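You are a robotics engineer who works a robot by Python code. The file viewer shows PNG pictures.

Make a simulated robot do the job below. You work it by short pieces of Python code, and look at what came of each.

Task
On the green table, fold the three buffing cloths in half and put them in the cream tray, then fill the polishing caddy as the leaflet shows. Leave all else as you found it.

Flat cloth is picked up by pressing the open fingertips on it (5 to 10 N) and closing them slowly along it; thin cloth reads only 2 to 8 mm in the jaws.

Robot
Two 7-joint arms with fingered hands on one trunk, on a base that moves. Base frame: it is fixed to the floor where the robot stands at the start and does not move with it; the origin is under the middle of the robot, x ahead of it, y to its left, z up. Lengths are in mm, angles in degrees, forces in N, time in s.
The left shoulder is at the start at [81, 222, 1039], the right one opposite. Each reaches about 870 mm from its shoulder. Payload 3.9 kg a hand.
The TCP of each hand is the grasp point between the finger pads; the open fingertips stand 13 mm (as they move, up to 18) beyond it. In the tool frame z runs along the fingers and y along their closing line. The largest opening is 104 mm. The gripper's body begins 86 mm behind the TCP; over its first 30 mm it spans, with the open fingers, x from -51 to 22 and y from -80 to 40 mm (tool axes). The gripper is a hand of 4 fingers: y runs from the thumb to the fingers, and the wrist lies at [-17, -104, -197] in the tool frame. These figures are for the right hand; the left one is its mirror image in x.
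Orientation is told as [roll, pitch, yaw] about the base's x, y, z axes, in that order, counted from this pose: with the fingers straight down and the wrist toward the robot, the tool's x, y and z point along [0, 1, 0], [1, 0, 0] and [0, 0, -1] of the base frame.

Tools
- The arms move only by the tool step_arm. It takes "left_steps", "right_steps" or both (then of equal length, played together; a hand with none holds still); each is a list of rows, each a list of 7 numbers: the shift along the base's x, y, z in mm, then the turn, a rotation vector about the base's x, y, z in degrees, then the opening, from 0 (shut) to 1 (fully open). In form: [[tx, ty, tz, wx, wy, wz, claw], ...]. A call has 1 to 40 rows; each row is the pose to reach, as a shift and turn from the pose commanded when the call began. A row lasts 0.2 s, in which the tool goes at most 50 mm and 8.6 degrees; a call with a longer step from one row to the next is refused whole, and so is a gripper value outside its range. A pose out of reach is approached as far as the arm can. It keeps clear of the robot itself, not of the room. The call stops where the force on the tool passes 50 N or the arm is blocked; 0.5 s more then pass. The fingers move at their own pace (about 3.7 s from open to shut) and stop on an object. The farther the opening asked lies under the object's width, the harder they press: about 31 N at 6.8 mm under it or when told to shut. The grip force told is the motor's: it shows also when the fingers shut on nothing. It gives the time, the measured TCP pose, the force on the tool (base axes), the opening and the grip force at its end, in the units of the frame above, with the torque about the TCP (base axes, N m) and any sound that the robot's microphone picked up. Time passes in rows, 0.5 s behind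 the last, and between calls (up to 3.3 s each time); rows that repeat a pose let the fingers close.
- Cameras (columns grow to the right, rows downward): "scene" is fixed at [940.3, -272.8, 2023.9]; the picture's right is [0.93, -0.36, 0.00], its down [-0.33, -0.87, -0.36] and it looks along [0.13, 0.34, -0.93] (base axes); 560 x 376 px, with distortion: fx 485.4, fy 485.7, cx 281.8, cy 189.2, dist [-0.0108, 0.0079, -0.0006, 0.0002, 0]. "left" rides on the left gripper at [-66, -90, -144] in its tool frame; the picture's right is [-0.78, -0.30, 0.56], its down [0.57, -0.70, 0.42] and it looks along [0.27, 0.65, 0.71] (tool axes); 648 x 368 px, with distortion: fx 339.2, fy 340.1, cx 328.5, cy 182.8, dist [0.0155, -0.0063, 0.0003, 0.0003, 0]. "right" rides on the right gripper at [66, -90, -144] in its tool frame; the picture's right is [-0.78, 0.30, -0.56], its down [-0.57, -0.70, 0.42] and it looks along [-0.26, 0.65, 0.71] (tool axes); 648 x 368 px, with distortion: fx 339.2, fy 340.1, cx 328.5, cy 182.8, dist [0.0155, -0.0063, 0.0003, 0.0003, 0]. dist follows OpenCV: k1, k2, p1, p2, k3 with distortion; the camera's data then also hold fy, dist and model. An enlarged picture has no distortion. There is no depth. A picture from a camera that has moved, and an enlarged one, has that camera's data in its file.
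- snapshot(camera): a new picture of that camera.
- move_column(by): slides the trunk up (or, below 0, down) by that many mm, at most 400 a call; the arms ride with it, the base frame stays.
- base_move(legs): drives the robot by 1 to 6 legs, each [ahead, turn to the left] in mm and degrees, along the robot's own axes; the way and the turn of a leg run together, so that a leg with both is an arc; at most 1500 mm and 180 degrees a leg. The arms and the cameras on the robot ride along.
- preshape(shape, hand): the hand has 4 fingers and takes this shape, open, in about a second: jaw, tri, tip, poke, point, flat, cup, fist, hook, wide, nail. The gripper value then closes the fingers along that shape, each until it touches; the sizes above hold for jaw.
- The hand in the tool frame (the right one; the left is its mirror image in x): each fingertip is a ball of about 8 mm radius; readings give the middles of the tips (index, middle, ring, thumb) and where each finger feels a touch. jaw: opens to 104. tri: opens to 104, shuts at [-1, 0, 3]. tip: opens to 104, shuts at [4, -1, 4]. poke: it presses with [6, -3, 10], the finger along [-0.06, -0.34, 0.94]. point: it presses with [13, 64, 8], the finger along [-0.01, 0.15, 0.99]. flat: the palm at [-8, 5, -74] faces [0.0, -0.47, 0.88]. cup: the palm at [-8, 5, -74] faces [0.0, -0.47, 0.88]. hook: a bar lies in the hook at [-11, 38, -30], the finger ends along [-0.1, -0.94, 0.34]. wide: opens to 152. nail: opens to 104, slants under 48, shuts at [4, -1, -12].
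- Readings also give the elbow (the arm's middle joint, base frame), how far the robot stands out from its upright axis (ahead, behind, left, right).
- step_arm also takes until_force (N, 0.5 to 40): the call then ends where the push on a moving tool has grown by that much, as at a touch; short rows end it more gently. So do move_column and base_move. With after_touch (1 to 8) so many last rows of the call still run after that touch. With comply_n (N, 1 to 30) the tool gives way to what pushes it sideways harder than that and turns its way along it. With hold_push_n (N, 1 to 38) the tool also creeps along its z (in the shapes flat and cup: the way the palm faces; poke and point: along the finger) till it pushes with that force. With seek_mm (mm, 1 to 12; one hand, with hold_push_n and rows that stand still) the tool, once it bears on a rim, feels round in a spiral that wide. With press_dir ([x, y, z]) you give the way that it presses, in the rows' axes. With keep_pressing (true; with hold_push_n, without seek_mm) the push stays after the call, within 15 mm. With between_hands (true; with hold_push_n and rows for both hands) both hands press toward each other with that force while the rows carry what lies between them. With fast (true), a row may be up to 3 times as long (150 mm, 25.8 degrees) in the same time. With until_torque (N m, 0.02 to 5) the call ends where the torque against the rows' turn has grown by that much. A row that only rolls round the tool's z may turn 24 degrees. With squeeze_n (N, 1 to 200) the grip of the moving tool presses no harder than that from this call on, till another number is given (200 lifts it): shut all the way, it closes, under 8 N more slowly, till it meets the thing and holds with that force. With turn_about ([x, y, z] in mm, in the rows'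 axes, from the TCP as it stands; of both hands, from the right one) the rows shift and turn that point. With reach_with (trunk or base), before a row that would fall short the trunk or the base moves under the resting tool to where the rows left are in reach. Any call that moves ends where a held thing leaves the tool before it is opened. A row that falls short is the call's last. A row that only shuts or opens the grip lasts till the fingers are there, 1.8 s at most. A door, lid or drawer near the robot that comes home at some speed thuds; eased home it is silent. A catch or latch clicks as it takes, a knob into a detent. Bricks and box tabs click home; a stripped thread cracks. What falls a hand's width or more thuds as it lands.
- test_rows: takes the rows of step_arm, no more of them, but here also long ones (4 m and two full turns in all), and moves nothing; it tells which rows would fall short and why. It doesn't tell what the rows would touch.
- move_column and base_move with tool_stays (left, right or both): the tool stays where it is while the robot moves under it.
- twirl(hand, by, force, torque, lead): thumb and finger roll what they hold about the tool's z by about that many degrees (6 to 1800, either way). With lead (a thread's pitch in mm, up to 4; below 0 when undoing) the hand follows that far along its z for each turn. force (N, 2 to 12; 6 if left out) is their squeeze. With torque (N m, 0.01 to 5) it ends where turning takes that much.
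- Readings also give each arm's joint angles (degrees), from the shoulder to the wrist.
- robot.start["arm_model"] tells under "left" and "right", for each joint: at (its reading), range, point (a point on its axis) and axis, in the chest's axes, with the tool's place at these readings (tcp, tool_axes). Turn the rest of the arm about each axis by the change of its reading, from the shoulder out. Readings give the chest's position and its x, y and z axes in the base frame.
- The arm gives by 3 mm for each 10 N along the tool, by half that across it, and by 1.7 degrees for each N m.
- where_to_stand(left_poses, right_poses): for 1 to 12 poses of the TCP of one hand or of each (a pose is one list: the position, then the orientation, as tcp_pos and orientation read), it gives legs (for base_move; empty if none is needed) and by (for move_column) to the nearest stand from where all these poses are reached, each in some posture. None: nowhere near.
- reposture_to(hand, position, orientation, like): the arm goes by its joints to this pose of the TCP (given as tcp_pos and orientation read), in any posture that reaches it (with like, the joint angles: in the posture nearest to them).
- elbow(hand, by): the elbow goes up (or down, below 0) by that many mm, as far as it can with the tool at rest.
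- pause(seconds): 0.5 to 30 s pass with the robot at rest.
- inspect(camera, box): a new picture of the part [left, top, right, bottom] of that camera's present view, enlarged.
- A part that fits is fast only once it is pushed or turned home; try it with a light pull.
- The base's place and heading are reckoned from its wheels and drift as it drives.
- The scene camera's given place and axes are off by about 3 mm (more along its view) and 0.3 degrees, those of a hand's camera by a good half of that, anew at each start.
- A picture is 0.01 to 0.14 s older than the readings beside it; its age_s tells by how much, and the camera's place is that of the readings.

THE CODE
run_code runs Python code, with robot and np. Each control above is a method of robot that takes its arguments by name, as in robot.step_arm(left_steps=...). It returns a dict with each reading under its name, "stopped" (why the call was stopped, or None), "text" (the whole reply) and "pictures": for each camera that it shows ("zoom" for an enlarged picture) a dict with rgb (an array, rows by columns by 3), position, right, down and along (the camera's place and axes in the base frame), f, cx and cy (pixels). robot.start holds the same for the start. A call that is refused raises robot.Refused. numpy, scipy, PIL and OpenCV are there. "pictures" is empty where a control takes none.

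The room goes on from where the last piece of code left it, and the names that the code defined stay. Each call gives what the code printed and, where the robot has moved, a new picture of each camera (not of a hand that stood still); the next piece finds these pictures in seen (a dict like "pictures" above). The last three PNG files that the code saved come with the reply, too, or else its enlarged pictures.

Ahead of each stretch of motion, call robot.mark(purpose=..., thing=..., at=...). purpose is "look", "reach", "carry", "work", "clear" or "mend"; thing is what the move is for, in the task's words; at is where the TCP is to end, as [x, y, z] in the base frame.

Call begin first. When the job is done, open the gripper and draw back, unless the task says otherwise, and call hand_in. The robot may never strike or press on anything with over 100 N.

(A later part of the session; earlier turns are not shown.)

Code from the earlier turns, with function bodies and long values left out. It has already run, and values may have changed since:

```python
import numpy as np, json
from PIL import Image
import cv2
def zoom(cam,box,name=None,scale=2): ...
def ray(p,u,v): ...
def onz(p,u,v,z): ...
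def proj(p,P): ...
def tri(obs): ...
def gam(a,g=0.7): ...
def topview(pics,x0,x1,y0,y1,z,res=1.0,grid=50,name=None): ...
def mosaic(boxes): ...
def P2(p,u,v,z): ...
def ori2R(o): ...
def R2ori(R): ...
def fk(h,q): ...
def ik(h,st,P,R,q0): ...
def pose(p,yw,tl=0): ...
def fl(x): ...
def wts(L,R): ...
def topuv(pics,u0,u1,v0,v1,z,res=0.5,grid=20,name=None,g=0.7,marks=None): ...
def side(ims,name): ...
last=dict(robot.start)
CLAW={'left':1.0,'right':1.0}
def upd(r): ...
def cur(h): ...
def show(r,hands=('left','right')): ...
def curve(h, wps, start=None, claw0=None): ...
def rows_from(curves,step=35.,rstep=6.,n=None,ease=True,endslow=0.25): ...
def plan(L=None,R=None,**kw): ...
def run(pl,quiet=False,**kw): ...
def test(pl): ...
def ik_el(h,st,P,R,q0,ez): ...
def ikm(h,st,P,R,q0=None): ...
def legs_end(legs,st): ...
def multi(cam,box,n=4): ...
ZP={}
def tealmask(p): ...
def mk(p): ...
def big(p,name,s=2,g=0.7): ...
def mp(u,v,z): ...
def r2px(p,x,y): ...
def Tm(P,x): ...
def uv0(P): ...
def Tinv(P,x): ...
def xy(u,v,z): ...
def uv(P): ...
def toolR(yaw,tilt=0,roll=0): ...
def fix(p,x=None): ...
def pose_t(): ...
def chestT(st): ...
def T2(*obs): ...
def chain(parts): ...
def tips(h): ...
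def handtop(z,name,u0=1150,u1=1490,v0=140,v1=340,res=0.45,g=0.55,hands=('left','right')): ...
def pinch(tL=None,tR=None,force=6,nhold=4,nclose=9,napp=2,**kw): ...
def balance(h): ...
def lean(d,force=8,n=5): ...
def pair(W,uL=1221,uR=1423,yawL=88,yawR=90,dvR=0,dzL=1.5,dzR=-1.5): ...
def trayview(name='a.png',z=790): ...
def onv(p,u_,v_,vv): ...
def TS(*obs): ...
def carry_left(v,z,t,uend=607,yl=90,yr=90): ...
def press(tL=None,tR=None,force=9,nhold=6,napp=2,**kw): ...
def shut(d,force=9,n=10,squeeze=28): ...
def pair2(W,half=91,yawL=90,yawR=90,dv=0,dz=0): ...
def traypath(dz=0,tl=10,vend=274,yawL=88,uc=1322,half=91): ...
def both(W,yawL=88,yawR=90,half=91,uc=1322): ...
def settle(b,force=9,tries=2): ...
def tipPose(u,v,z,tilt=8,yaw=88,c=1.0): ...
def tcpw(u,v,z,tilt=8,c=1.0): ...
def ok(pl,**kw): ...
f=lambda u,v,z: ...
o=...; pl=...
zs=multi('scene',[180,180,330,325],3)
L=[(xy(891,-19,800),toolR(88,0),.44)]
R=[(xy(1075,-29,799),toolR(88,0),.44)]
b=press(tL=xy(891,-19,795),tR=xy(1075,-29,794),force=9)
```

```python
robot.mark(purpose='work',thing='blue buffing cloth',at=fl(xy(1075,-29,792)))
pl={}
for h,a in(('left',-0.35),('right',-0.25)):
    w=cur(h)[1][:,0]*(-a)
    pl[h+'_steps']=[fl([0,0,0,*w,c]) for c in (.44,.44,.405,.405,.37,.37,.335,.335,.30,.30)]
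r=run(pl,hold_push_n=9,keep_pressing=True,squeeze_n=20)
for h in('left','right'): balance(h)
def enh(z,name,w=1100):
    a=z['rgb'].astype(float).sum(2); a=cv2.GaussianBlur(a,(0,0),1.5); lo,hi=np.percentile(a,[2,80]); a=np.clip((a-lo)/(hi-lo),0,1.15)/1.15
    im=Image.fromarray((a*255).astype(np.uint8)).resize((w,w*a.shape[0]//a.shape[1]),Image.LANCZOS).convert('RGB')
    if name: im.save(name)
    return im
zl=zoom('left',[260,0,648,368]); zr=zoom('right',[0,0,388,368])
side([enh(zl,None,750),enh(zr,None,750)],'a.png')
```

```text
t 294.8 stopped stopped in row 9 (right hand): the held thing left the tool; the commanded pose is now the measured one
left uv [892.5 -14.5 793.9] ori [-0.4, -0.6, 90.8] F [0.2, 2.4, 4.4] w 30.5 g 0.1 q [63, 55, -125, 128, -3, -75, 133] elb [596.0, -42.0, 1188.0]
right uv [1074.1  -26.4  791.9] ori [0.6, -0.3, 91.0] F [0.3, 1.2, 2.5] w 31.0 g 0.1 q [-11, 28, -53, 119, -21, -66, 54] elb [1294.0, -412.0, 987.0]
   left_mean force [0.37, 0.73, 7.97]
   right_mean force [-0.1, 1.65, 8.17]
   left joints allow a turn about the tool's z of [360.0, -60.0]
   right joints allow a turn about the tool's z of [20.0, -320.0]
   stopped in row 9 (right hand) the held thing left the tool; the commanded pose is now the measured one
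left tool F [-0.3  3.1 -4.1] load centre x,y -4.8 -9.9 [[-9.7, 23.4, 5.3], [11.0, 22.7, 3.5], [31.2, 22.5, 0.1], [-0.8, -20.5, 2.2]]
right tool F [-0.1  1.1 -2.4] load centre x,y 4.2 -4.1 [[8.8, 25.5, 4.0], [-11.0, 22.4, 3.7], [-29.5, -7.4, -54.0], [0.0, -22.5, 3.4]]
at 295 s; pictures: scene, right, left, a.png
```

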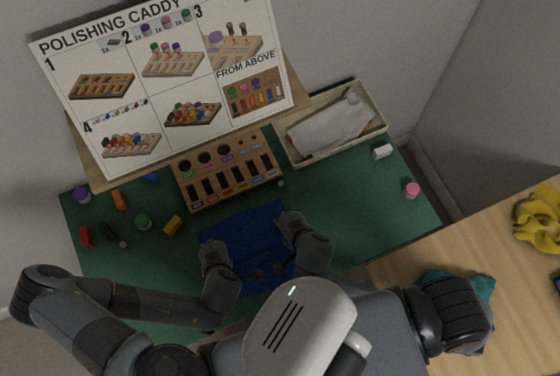

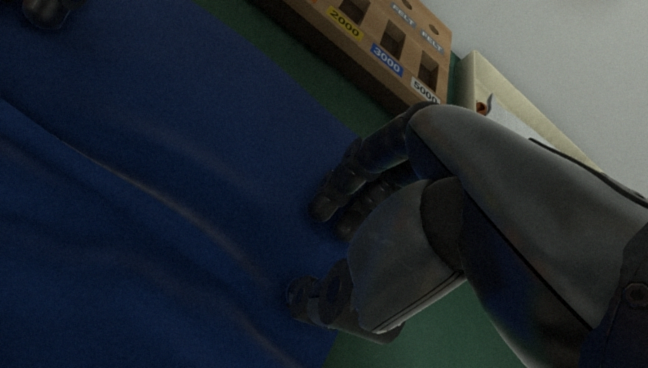

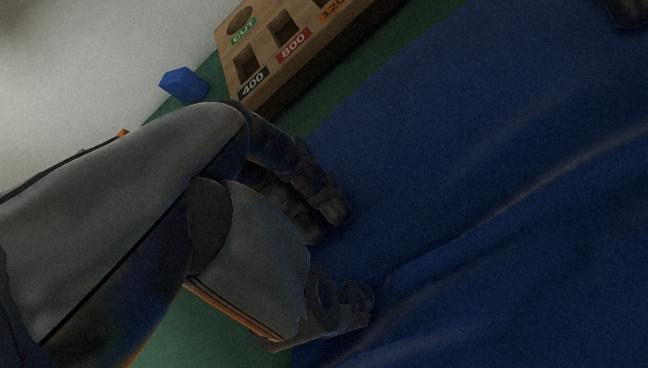

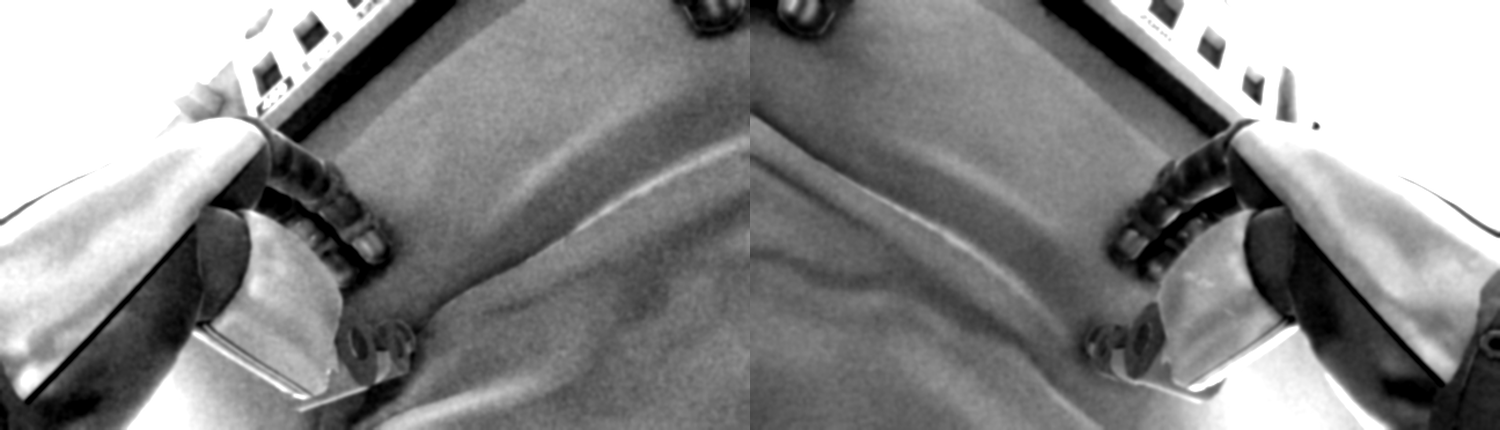

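```python
def enh2(im):
    a=np.asarray(im).astype(float).sum(2); a=cv2.GaussianBlur(a,(0,0),1.2); lo,hi=np.percentile(a[a>0],[2,85]); a=np.clip((a-lo)/(hi-lo),0,1.15)/1.15
    return Image.fromarray((a*255).astype(np.uint8)).convert('RGB')
ps=handtop(783,'b.png',830,1140,-170,130,0.45,g=0.45)
zs=multi('scene',[180,180,330,325],3)
topuv([zs],820,1150,-175,160,783,0.33,10,'a.png',g=0.45)
print(last['left_fingertips'],last['right_fingertips'])
```

```text
[[-9.7, 23.4, 5.3], [11.0, 22.7, 3.5], [31.2, 22.5, 0.1], [-0.8, -20.5, 2.2]] [[8.8, 25.5, 4.0], [-11.0, 22.4, 3.7], [-29.5, -7.4, -54.0], [0.0, -22.5, 3.4]]
at 295 s; pictures: b.png, a.png
```

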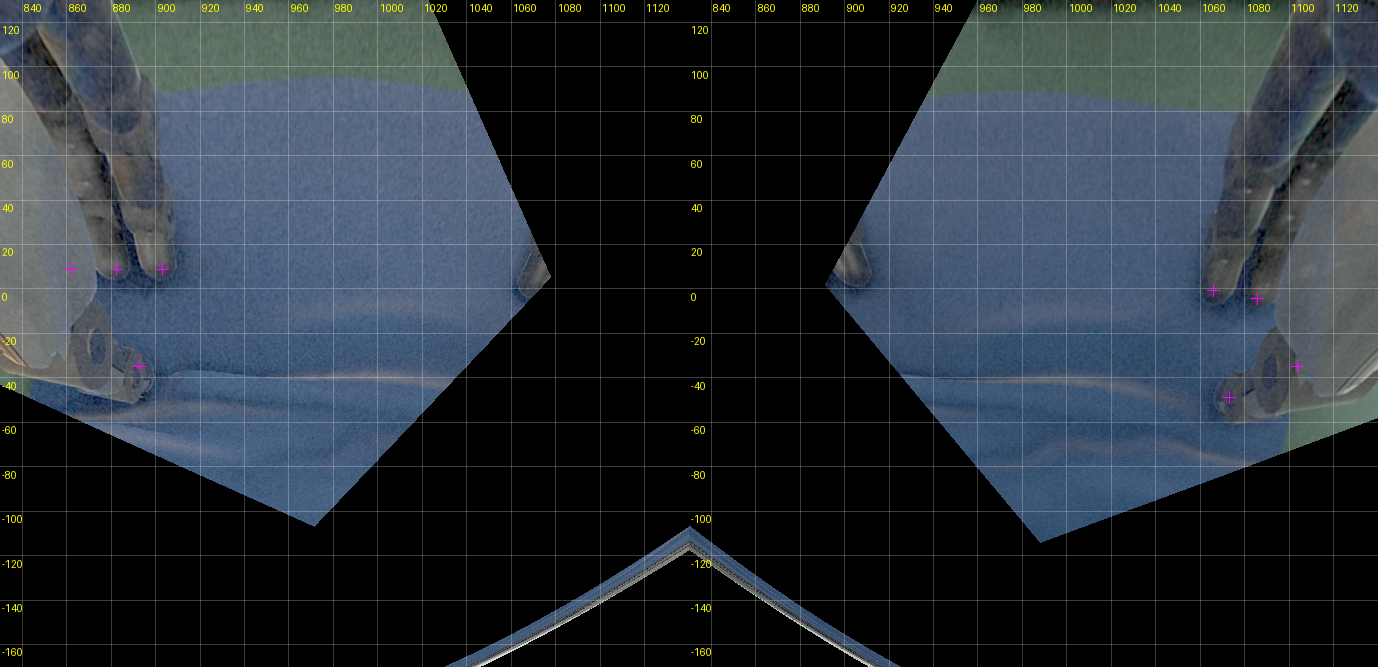

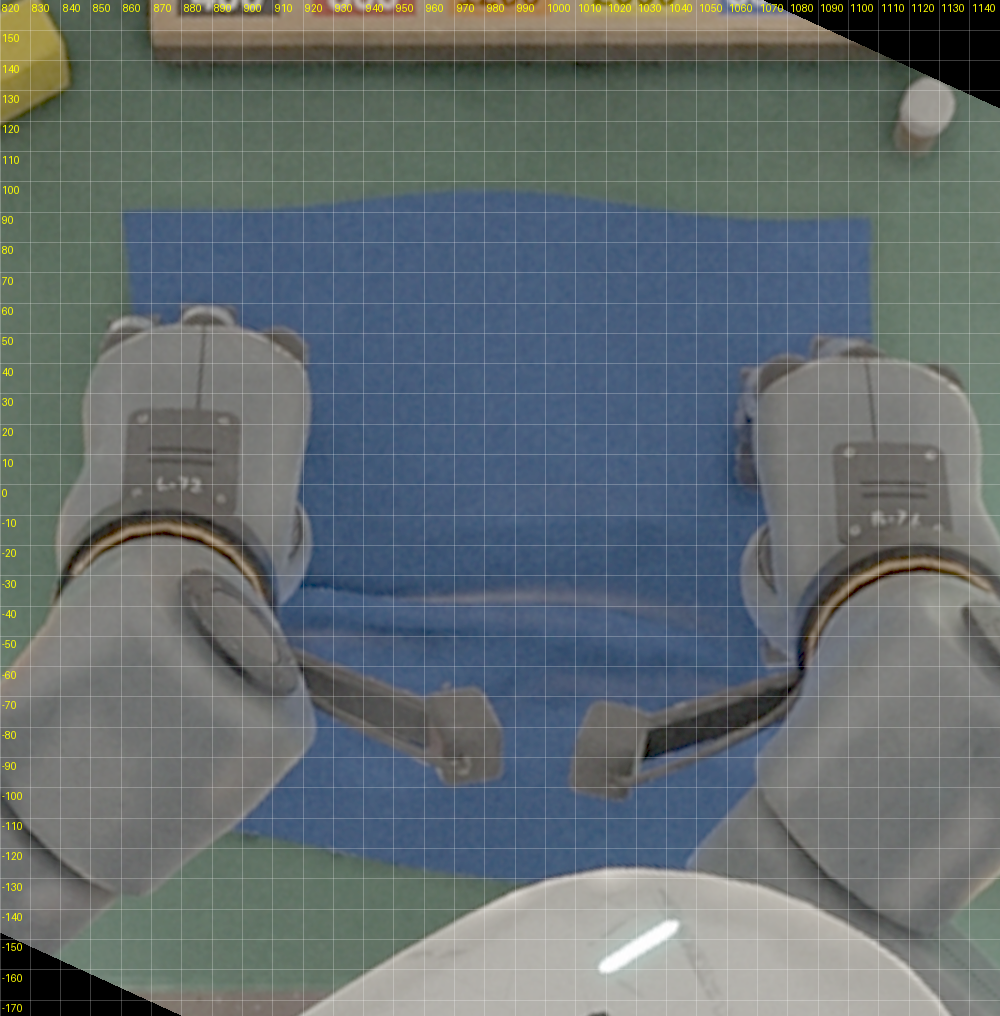

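```python
def about(h,pt,Rn,shift):
    p,Rc=cur(h); w=p+Rc@pt; return w+shift-Rn@pt
V3=xy(1000,10,800)-xy(1000,0,800); V3/=10
W={}
for h in('left','right'):
    pt=np.array([0,23,4.2]); c=CLAW[h]
    W[h]=[(about(h,pt,toolR(88,-11),V3*4),toolR(88,-11),c),(about(h,pt,toolR(88,-14),V3*20),toolR(88,-14),c),(about(h,pt,toolR(88,-14),V3*(38 if h=='left' else 35)),toolR(88,-14),c)]
pl=plan(W['left'],W['right'],step=7,rstep=4)
o=ok(pl); print(o,len(pl['left_steps']))
if o[0]:
    robot.mark(purpose='mend',thing='blue buffing cloth',at=fl(W['right'][-1][0]))
    r=run(pl,hold_push_n=3,press_dir=[0,0,-1])
    ps=handtop(783,'b.png',830,1140,-150,150,0.45,g=0.45)
    zs=multi('scene',[180,180,330,325],3)
    topuv([zs],820,1150,-175,160,783,0.33,10,'a.png',g=0.45)
```

```text
(True, 'every row is in reach') 10
t 297.7 stopped None
left uv [892.4  20.6 800.2] ori [-0.2, 14.1, 90.6] F [0.2, -3.4, 4.1] w 30.7 g 0.1 q [70, 59, -119, 125, 22, -59, 118] elb [594.0, -35.0, 1227.0]
right uv [1073.9    8.7  796.6] ori [-0.1, 13.9, 91.0] F [0.4, -2.7, 3.6] w 31.9 g 0.0 q [2, 20, -47, 113, -1, -82, 45] elb [1271.0, -337.0, 974.0]
   left joints allow a turn about the tool's z of [360.0, -50.0]
   right joints allow a turn about the tool's z of [20.0, -240.0]
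at 298 s; pictures: scene, right, left, b.png, a.png
```

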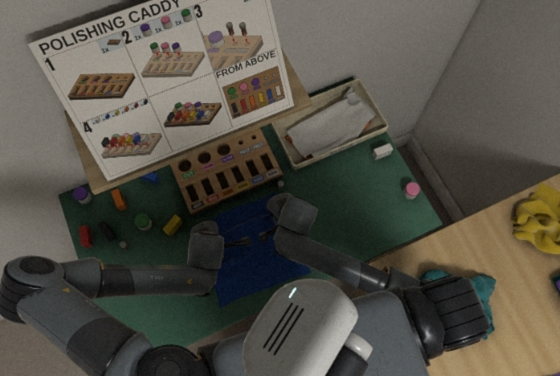

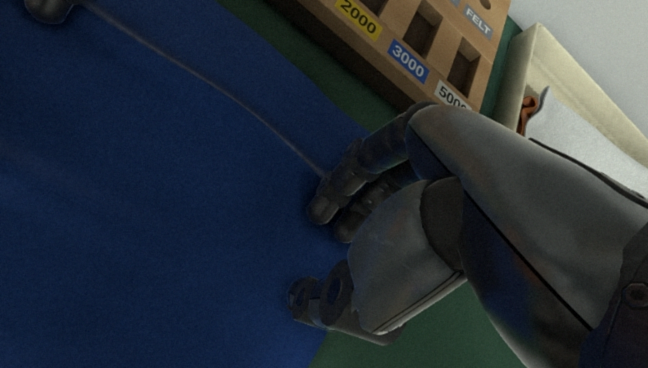

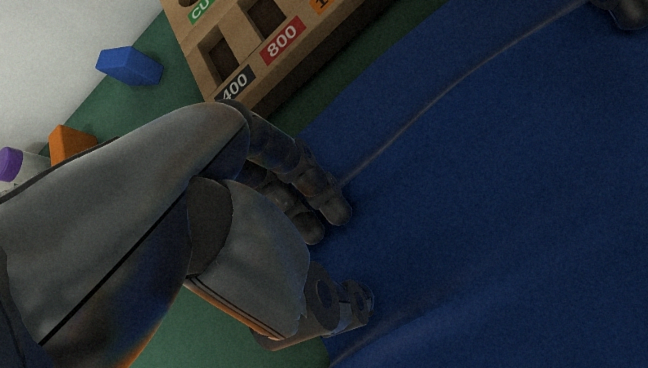

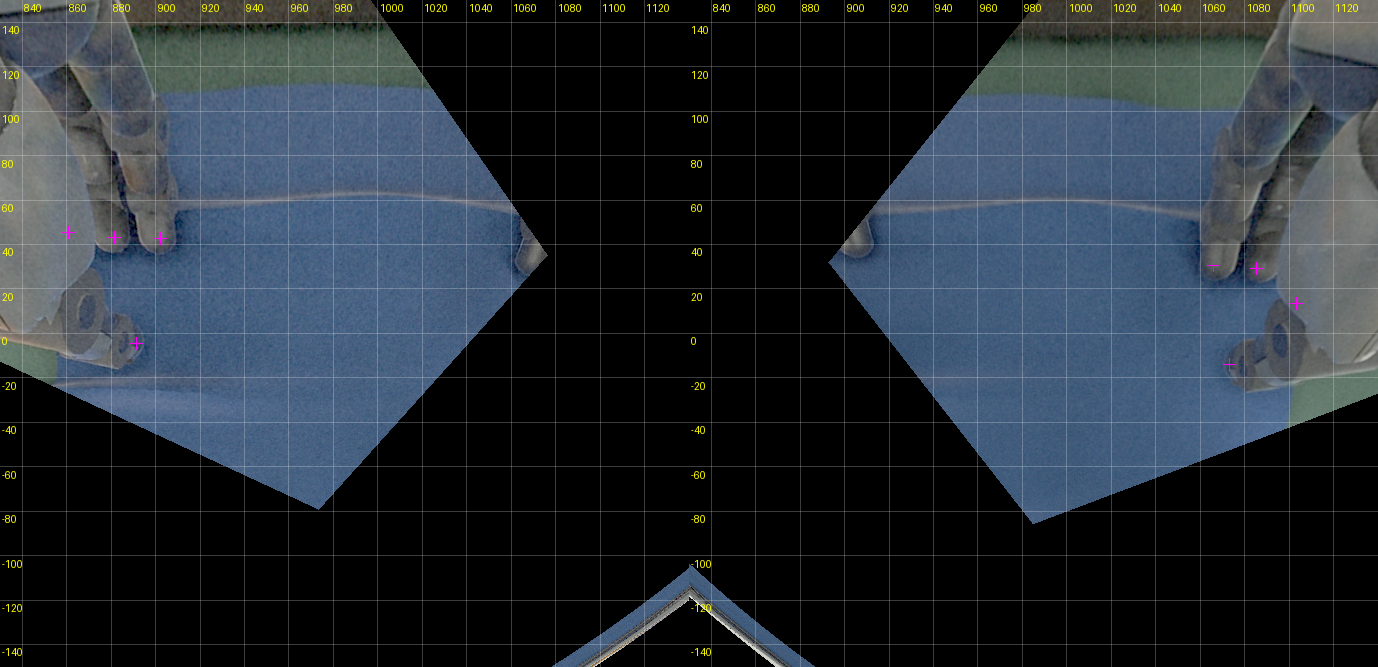

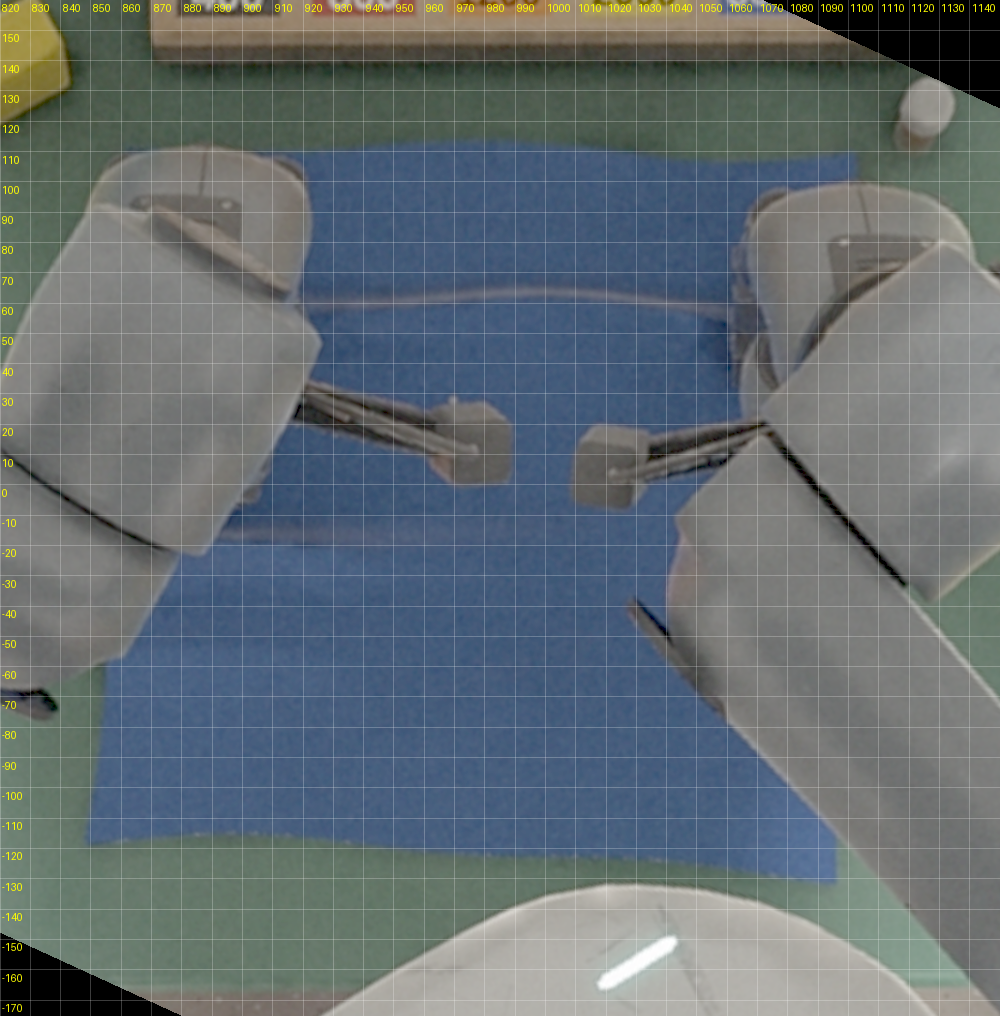

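```python
robot.mark(purpose='reach',thing='blue buffing cloth',at=fl(xy(1074,-11,792)))
W={}
for h,(u,vm,z) in(('left',(891.5,2,794.5)),('right',(1074,-11,793))):
    p,Rc=cur(h); w=p+Rc@np.array([0,23,4.2])
    R1=toolR(88,-9)
    p1=w+np.array([0,0,2.5])-R1@np.array([0,40.5,4.2])
    W[h]=[(p1,R1,.62),(xy(u,vm,z+3.5),toolR(88,-0.3),.62)]
pl=chain([(W['left'][:1],W['right'][:1],dict(n=6,ease=False)),(W['left'][1:],W['right'][1:],dict(n=4))])
for k in pl:
    for row in pl[k]: row[6]=.62
print(np.round(pl['left_steps'],1))
o=ok(pl); print(o)
if o[0]:
    r=run(pl)
    b=press(tL=xy(891.5,2,794.5),tR=xy(1074,-11,793),force=9,nhold=4)
    ps=handtop(783,'b.png',830,1140,-150,150,0.45,g=0.45)
```

```text
[[  0.1  -3.    0.6   0.8   0.    0.1   0.6]
 [  0.1  -6.    1.1   1.7   0.1   0.1   0.6]
 [  0.2  -9.    1.7   2.5   0.1   0.2   0.6]
 [  0.3 -12.    2.2   3.4   0.2   0.2   0.6]
 [  0.4 -15.    2.8   4.2   0.2   0.3   0.6]
 [  0.4 -18.1   3.3   5.1   0.3   0.3   0.6]
 [  0.4 -18.2   2.2   6.8   0.3   0.3   0.6]
 [  0.2 -18.4   0.1  10.1   0.3   0.3   0.6]
 [  0.1 -18.5  -1.5  12.6   0.4   0.3   0.6]
 [  0.  -18.6  -2.2  13.8   0.4   0.3   0.6]]
(True, 'every row is in reach')
t 300.2 stopped None
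left uv [890.8   5.1 796.8] ori [0.0, 0.5, 91.3] F [0.3, -0.2, 0.0] w 66.7 g 0.1 q [64, 56, -122, 127, 0, -72, 130] elb [593.0, -43.0, 1195.0]
right uv [1073.8  -10.1  795.1] ori [-0.2, 0.6, 90.7] F [0.3, 0.1, -0.2] w 64.1 g 0.1 q [-8, 25, -52, 117, -19, -68, 52] elb [1286.0, -394.0, 981.0]
   left joints allow a turn about the tool's z of [360.0, -50.0]
   right joints allow a turn about the tool's z of [20.0, -270.0]
t 301.9 stopped None
left uv [892.2   3.  794.3] ori [0.0, 0.0, 91.3] F [0.7, 2.4, 6.5] w 53.0 g 1.5 q [63, 56, -122, 126, 0, -73, 131] elb [594.0, -43.0, 1190.0]
right uv [1074.1  -10.4  791.6] ori [-0.1, 0.0, 90.8] F [0.6, 0.2, 10.2] w 64.1 g 10.9 q [-8, 26, -52, 116, -20, -67, 53] elb [1286.0, -397.0, 981.0]
   left_mean force [-0.92, 1.43, 9.46]
   left_still pressing with 9
   right_mean force [1.26, 0.66, 10.01]
   right_still pressing with 9
   left joints allow a turn about the tool's z of [360.0, -50.0]
   right joints allow a turn about the tool's z of [20.0, -270.0]
left tool F [-0.5  2.6 -6.5] load centre x,y -0.7 29.2 [[-9.6, 35.3, 3.6], [10.7, 35.6, 3.2], [31.4, 29.8, 1.2], [-0.3, -32.4, 4.0]]
right tool F [ -0.3   0.1 -10.4] load centre x,y -4.8 0.9 [[9.5, 36.8, 4.4], [-11.0, 40.1, 2.5], [-29.5, -6.3, -56.7], [0.2, -39.8, 2.2]]
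at 302 s; pictures: scene, right, left, b.png
```

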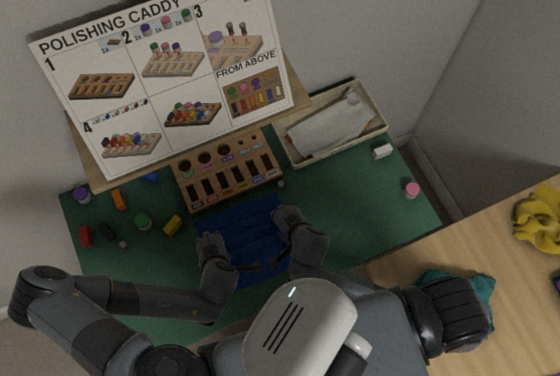

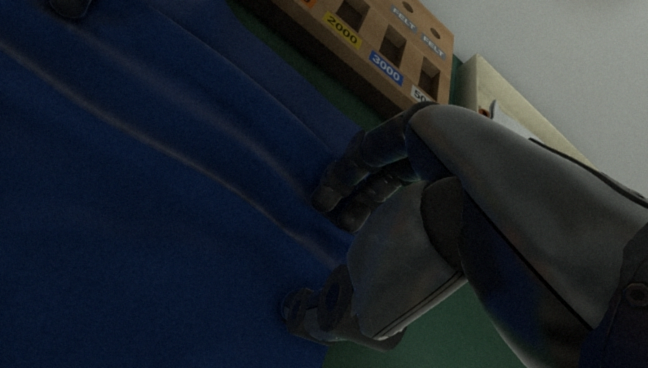

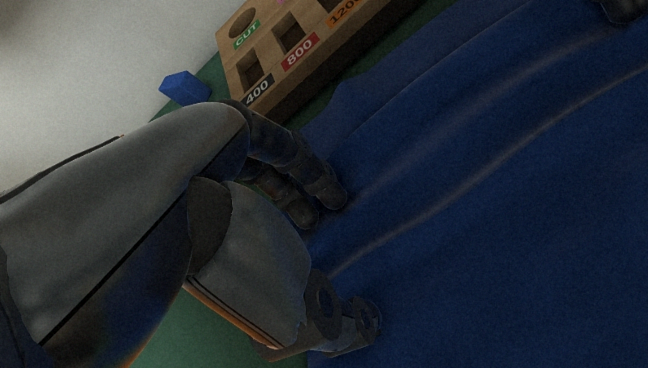

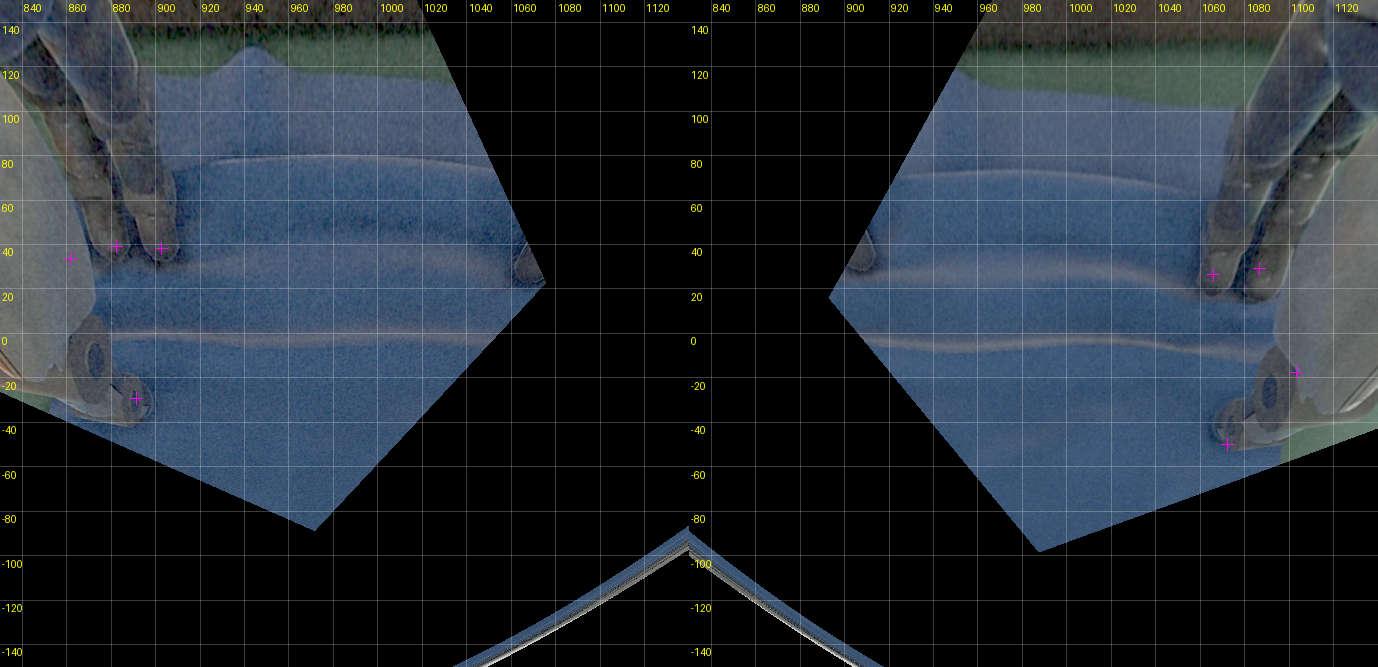

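```python
zs=multi('scene',[180,180,330,325],2)
topuv([zs],820,1150,-175,160,783,0.33,10,'a.png',g=0.45)
ps=handtop(783,'b.png',830,1140,-150,150,0.45,g=0.45)
```

```text
at 302 s; pictures: a.png, b.png
```

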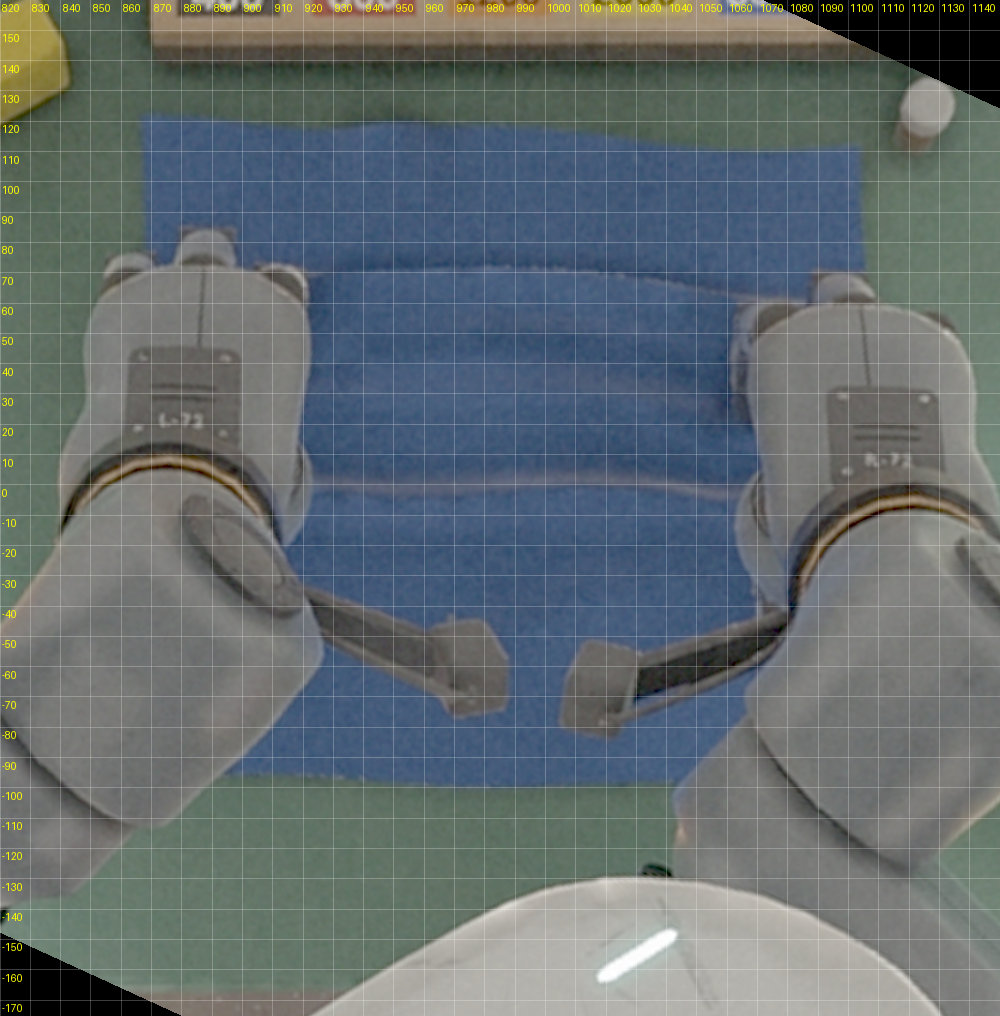

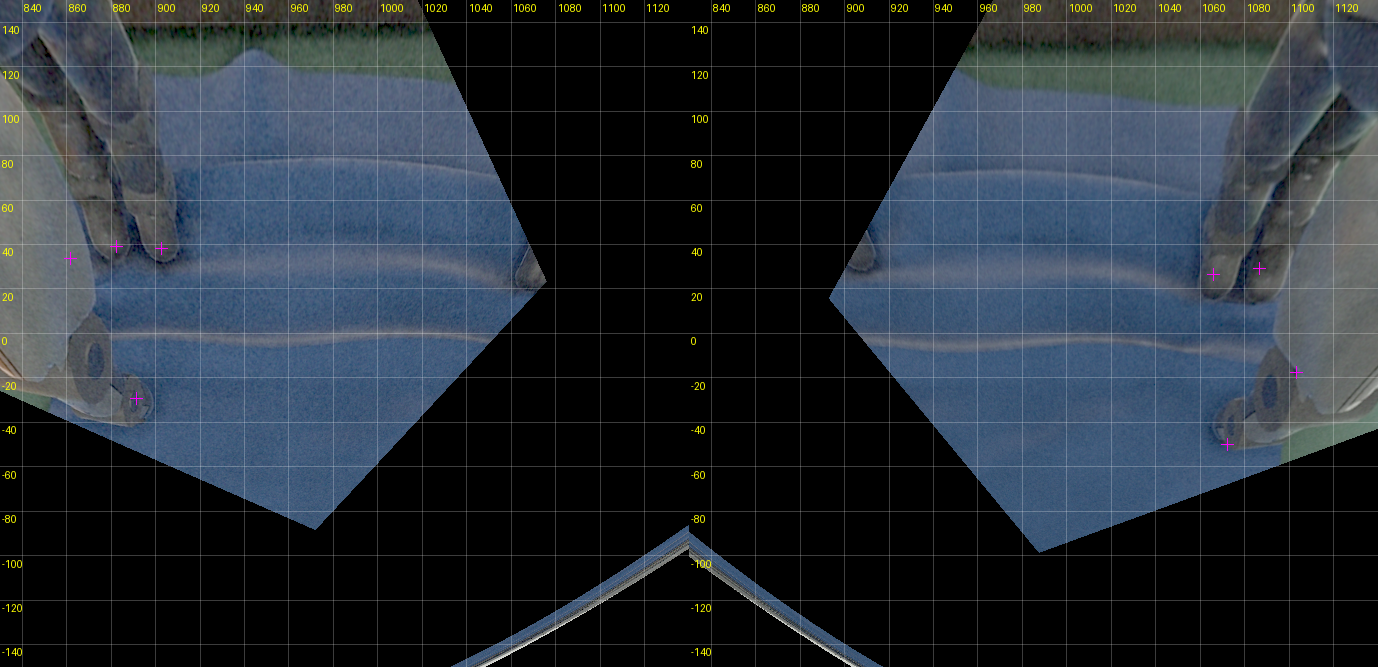

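```python
robot.mark(purpose='mend',thing='blue buffing cloth',at=fl(xy(1074,-42,800)))
W={}
for h in('left','right'):
    pt=np.array([0,-39,3.0]); c=.62; up=np.array([0,0,1.0])
    W[h]=[(about(h,pt,toolR(88,8),-V3*4+up),toolR(88,8),c),(about(h,pt,toolR(88,10),-V3*18+up),toolR(88,10),c),(about(h,pt,toolR(88,10),-V3*(31 if h=='left' else 34)+up),toolR(88,10),c)]
pl=plan(W['left'],W['right'],step=7,rstep=4)
o=ok(pl); print(o,len(pl['left_steps']))
if o[0]:
    r=run(pl,hold_push_n=3,press_dir=[0,0,-1])
    L=[(xy(891.5,-20,812),toolR(88,5),.62),(xy(891.5,-6,806),toolR(88,-0.3),.62)]
    R=[(xy(1074,-36,810),toolR(88,5),.62),(xy(1074,-19,804),toolR(88,-0.3),.62)]
    r=run(plan(L,R,n=5))
    zs=multi('scene',[180,180,330,325],2)
    topuv([zs],820,1150,-175,160,783,0.33,10,'a.png',g=0.45)
    ps=handtop(783,'b.png',830,1140,-150,150,0.45,g=0.45)
```

```text
(True, 'every row is in reach') 8
t 304.6 stopped None
left uv [891.7 -29.5 797.7] ori [0.2, -9.4, 90.8] F [-0.1, 1.3, 3.3] w 37.2 g 0.4 q [56, 52, -125, 127, -14, -86, 135] elb [597.0, -54.0, 1156.0]
right uv [1073.8  -45.3  795.4] ori [0.2, -9.6, 90.9] F [0.1, 0.7, 3.5] w 33.1 g 0.8 q [-19, 30, -54, 119, -38, -56, 62] elb [1294.0, -455.0, 999.0]
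   left_touch [None, None, None, [-3.5, -28.2, 11.5]]
   left joints allow a turn about the tool's z of [90.0, -60.0]
   right joints allow a turn about the tool's z of [30.0, -110.0]
t 306.1 stopped None
left uv [891.8  -6.4 805.4] ori [0.0, 0.0, 91.0] F [0.0, -0.5, -0.1] w 64.1 g 0.1 q [62, 57, -121, 129, -1, -75, 129] elb [586.0, -48.0, 1192.0]
right uv [1075.   -20.   802.1] ori [-0.1, 0.4, 91.2] F [0.0, -0.1, -0.4] w 65.5 g 0.1 q [-10, 26, -51, 119, -20, -68, 51] elb [1285.0, -407.0, 983.0]
   left joints allow a turn about the tool's z of [360.0, -50.0]
   right joints allow a turn about the tool's z of [20.0, -270.0]
at 306 s; pictures: scene, right, left, a.png, b.png
```

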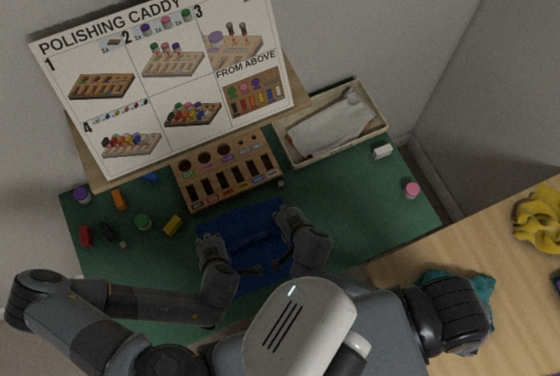

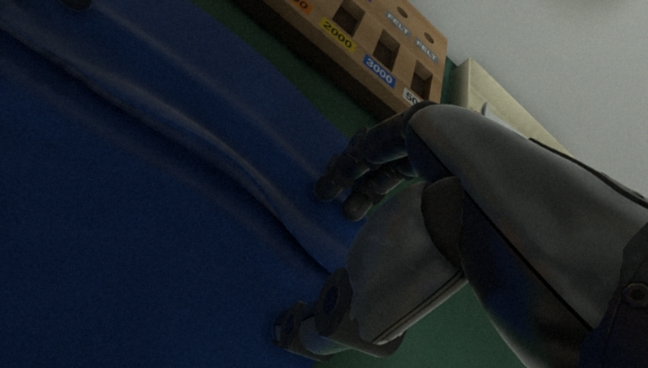

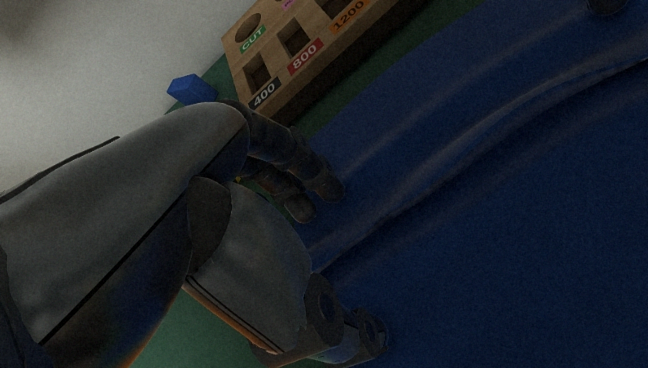

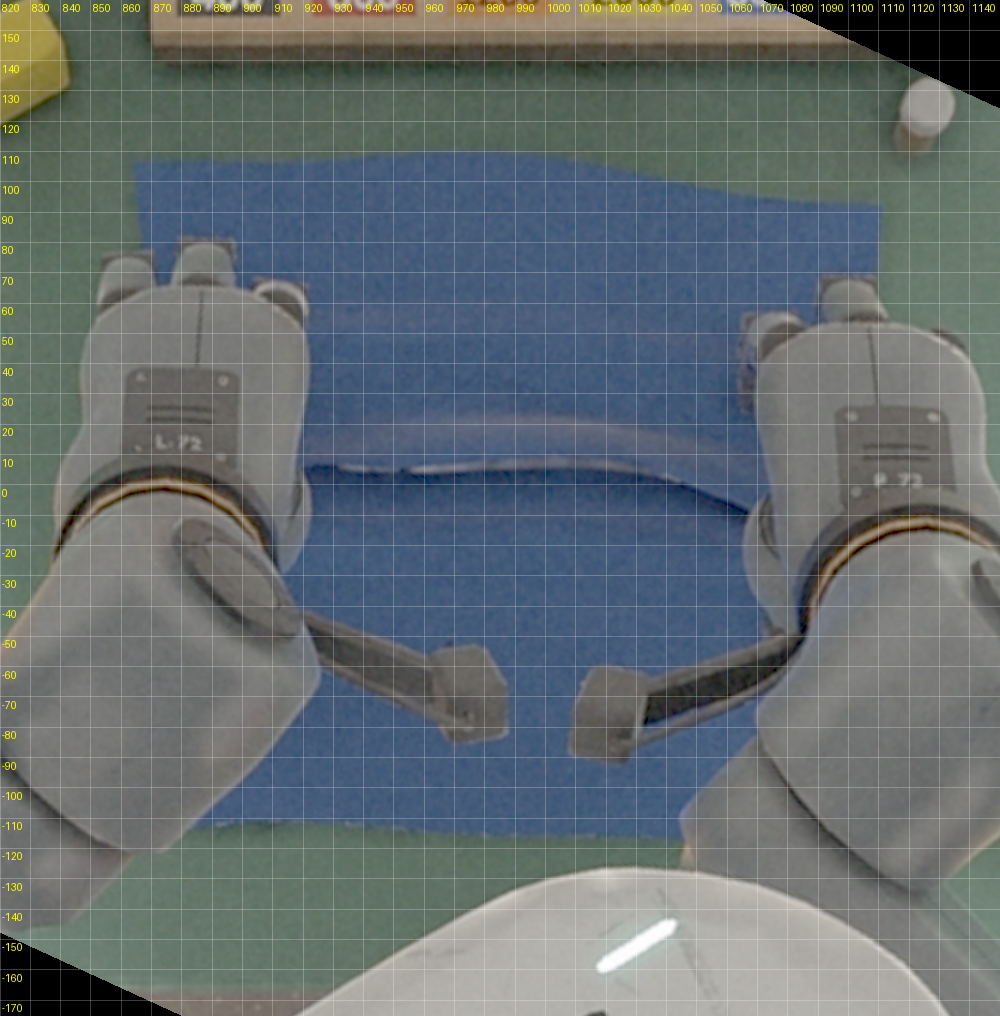

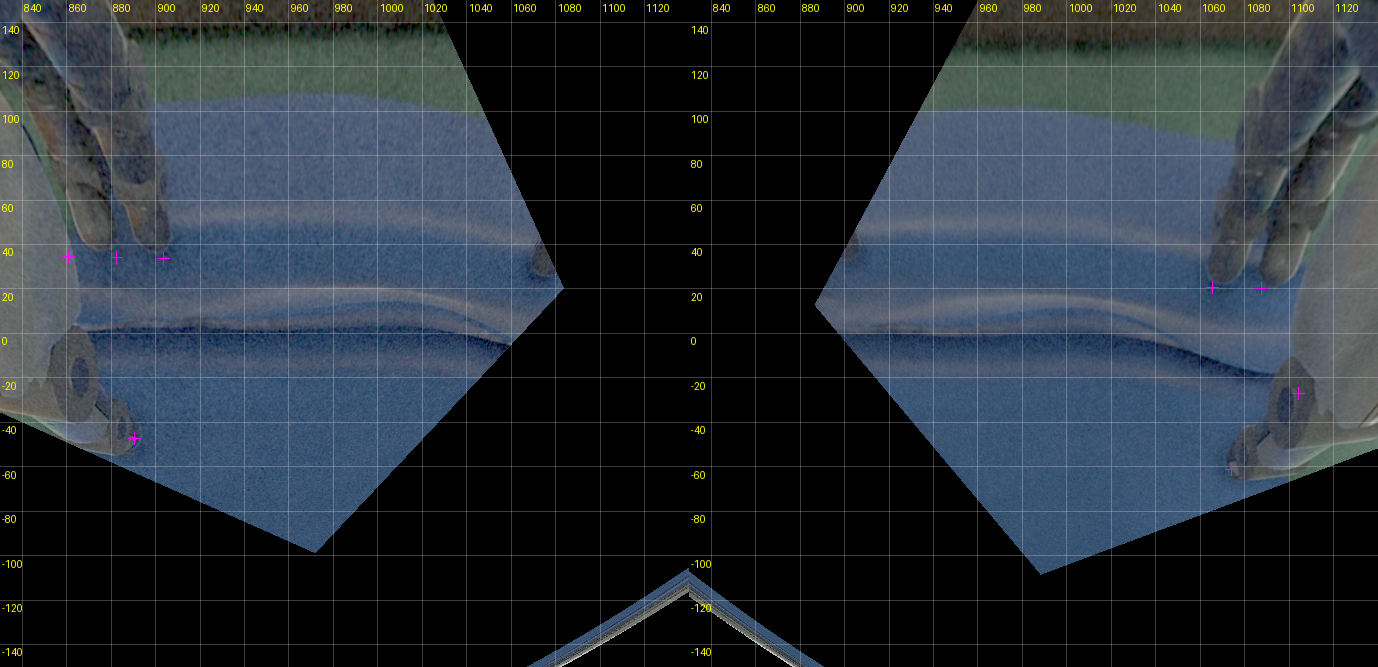

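```python
robot.mark(purpose='reach',thing='blue buffing cloth',at=fl(xy(1074,-17,792)))
L=[(xy(891.5,-4,802),toolR(88,-0.3),.38),(xy(891.5,-3.5,797.5),toolR(88,-0.3),.38)]
R=[(xy(1074,-17.5,800),toolR(88,-0.3),.38),(xy(1074,-17,795.3),toolR(88,-0.3),.38)]
pl=plan(L,R,n=5)
for k in pl:
    for row in pl[k]: row[6]=.38
r=run(pl)
pl={h+'_steps':[fl([0,0,-3,0,0,0,.38]),fl([0,0,-4.5,0,0,0,.38]),fl([0,0,-4.5,0,0,0,.38])]+[fl([0,0,-4.5,0,0,0,0])]*5 for h in('left','right')}
r=run(pl,hold_push_n=9,squeeze_n=20)
print(r['left_fingertips'],r['right_fingertips'])
zs=multi('scene',[180,180,330,325],2)
topuv([zs],820,1150,-175,160,783,0.33,10,'a.png',g=0.45)
zl=zoom('left',[260,0,648,368]); zr=zoom('right',[0,0,388,368])
side([enh(zl,None,750),enh(zr,None,750)],'b.png')
```

```text
t 307.5 stopped None
left uv [891.4  -3.6 797.1] ori [0.2, 0.5, 91.0] F [0.1, -0.8, 0.2] w 38.9 g 0.2 q [61, 56, -121, 128, -1, -74, 129] elb [588.0, -48.0, 1188.0]
right uv [1073.4  -16.6  795.7] ori [-0.1, 0.3, 90.8] F [0.0, -0.2, -0.1] w 39.4 g 0.1 q [-10, 25, -51, 118, -20, -68, 52] elb [1282.0, -405.0, 981.0]
   left joints allow a turn about the tool's z of [360.0, -50.0]
   right joints allow a turn about the tool's z of [20.0, -270.0]
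t 311.6 stopped None
left uv [893.1  -2.9 795.1] ori [-0.2, -0.1, 91.0] F [0.6, 0.4, 9.2] w 3.6 g 19.9 q [60, 56, -121, 127, -2, -73, 129] elb [588.0, -49.0, 1184.0]
right uv [1073.   -15.3  791.9] ori [0.1, -0.3, 90.7] F [1.1, 2.0, 9.9] w 0.0 g 19.9 q [-10, 25, -51, 117, -21, -66, 52] elb [1281.0, -406.0, 981.0]
   left_mean force [-0.5, 1.24, 9.31]
   right_mean force [0.57, 1.53, 9.32]
   left joints allow a turn about the tool's z of [360.0, -60.0]
   right joints allow a turn about the tool's z of [20.0, -270.0]
[[-8.0, 10.9, 3.7], [10.6, 8.7, 4.0], [30.1, 2.6, 0.7], [-1.6, -5.6, 0.2]] [[7.0, 5.6, 4.0], [-11.1, -7.8, -0.8], [-30.0, -4.9, -63.6], [0.8, -2.6, -1.5]]
at 312 s; pictures: scene, right, left, a.png, b.png
```

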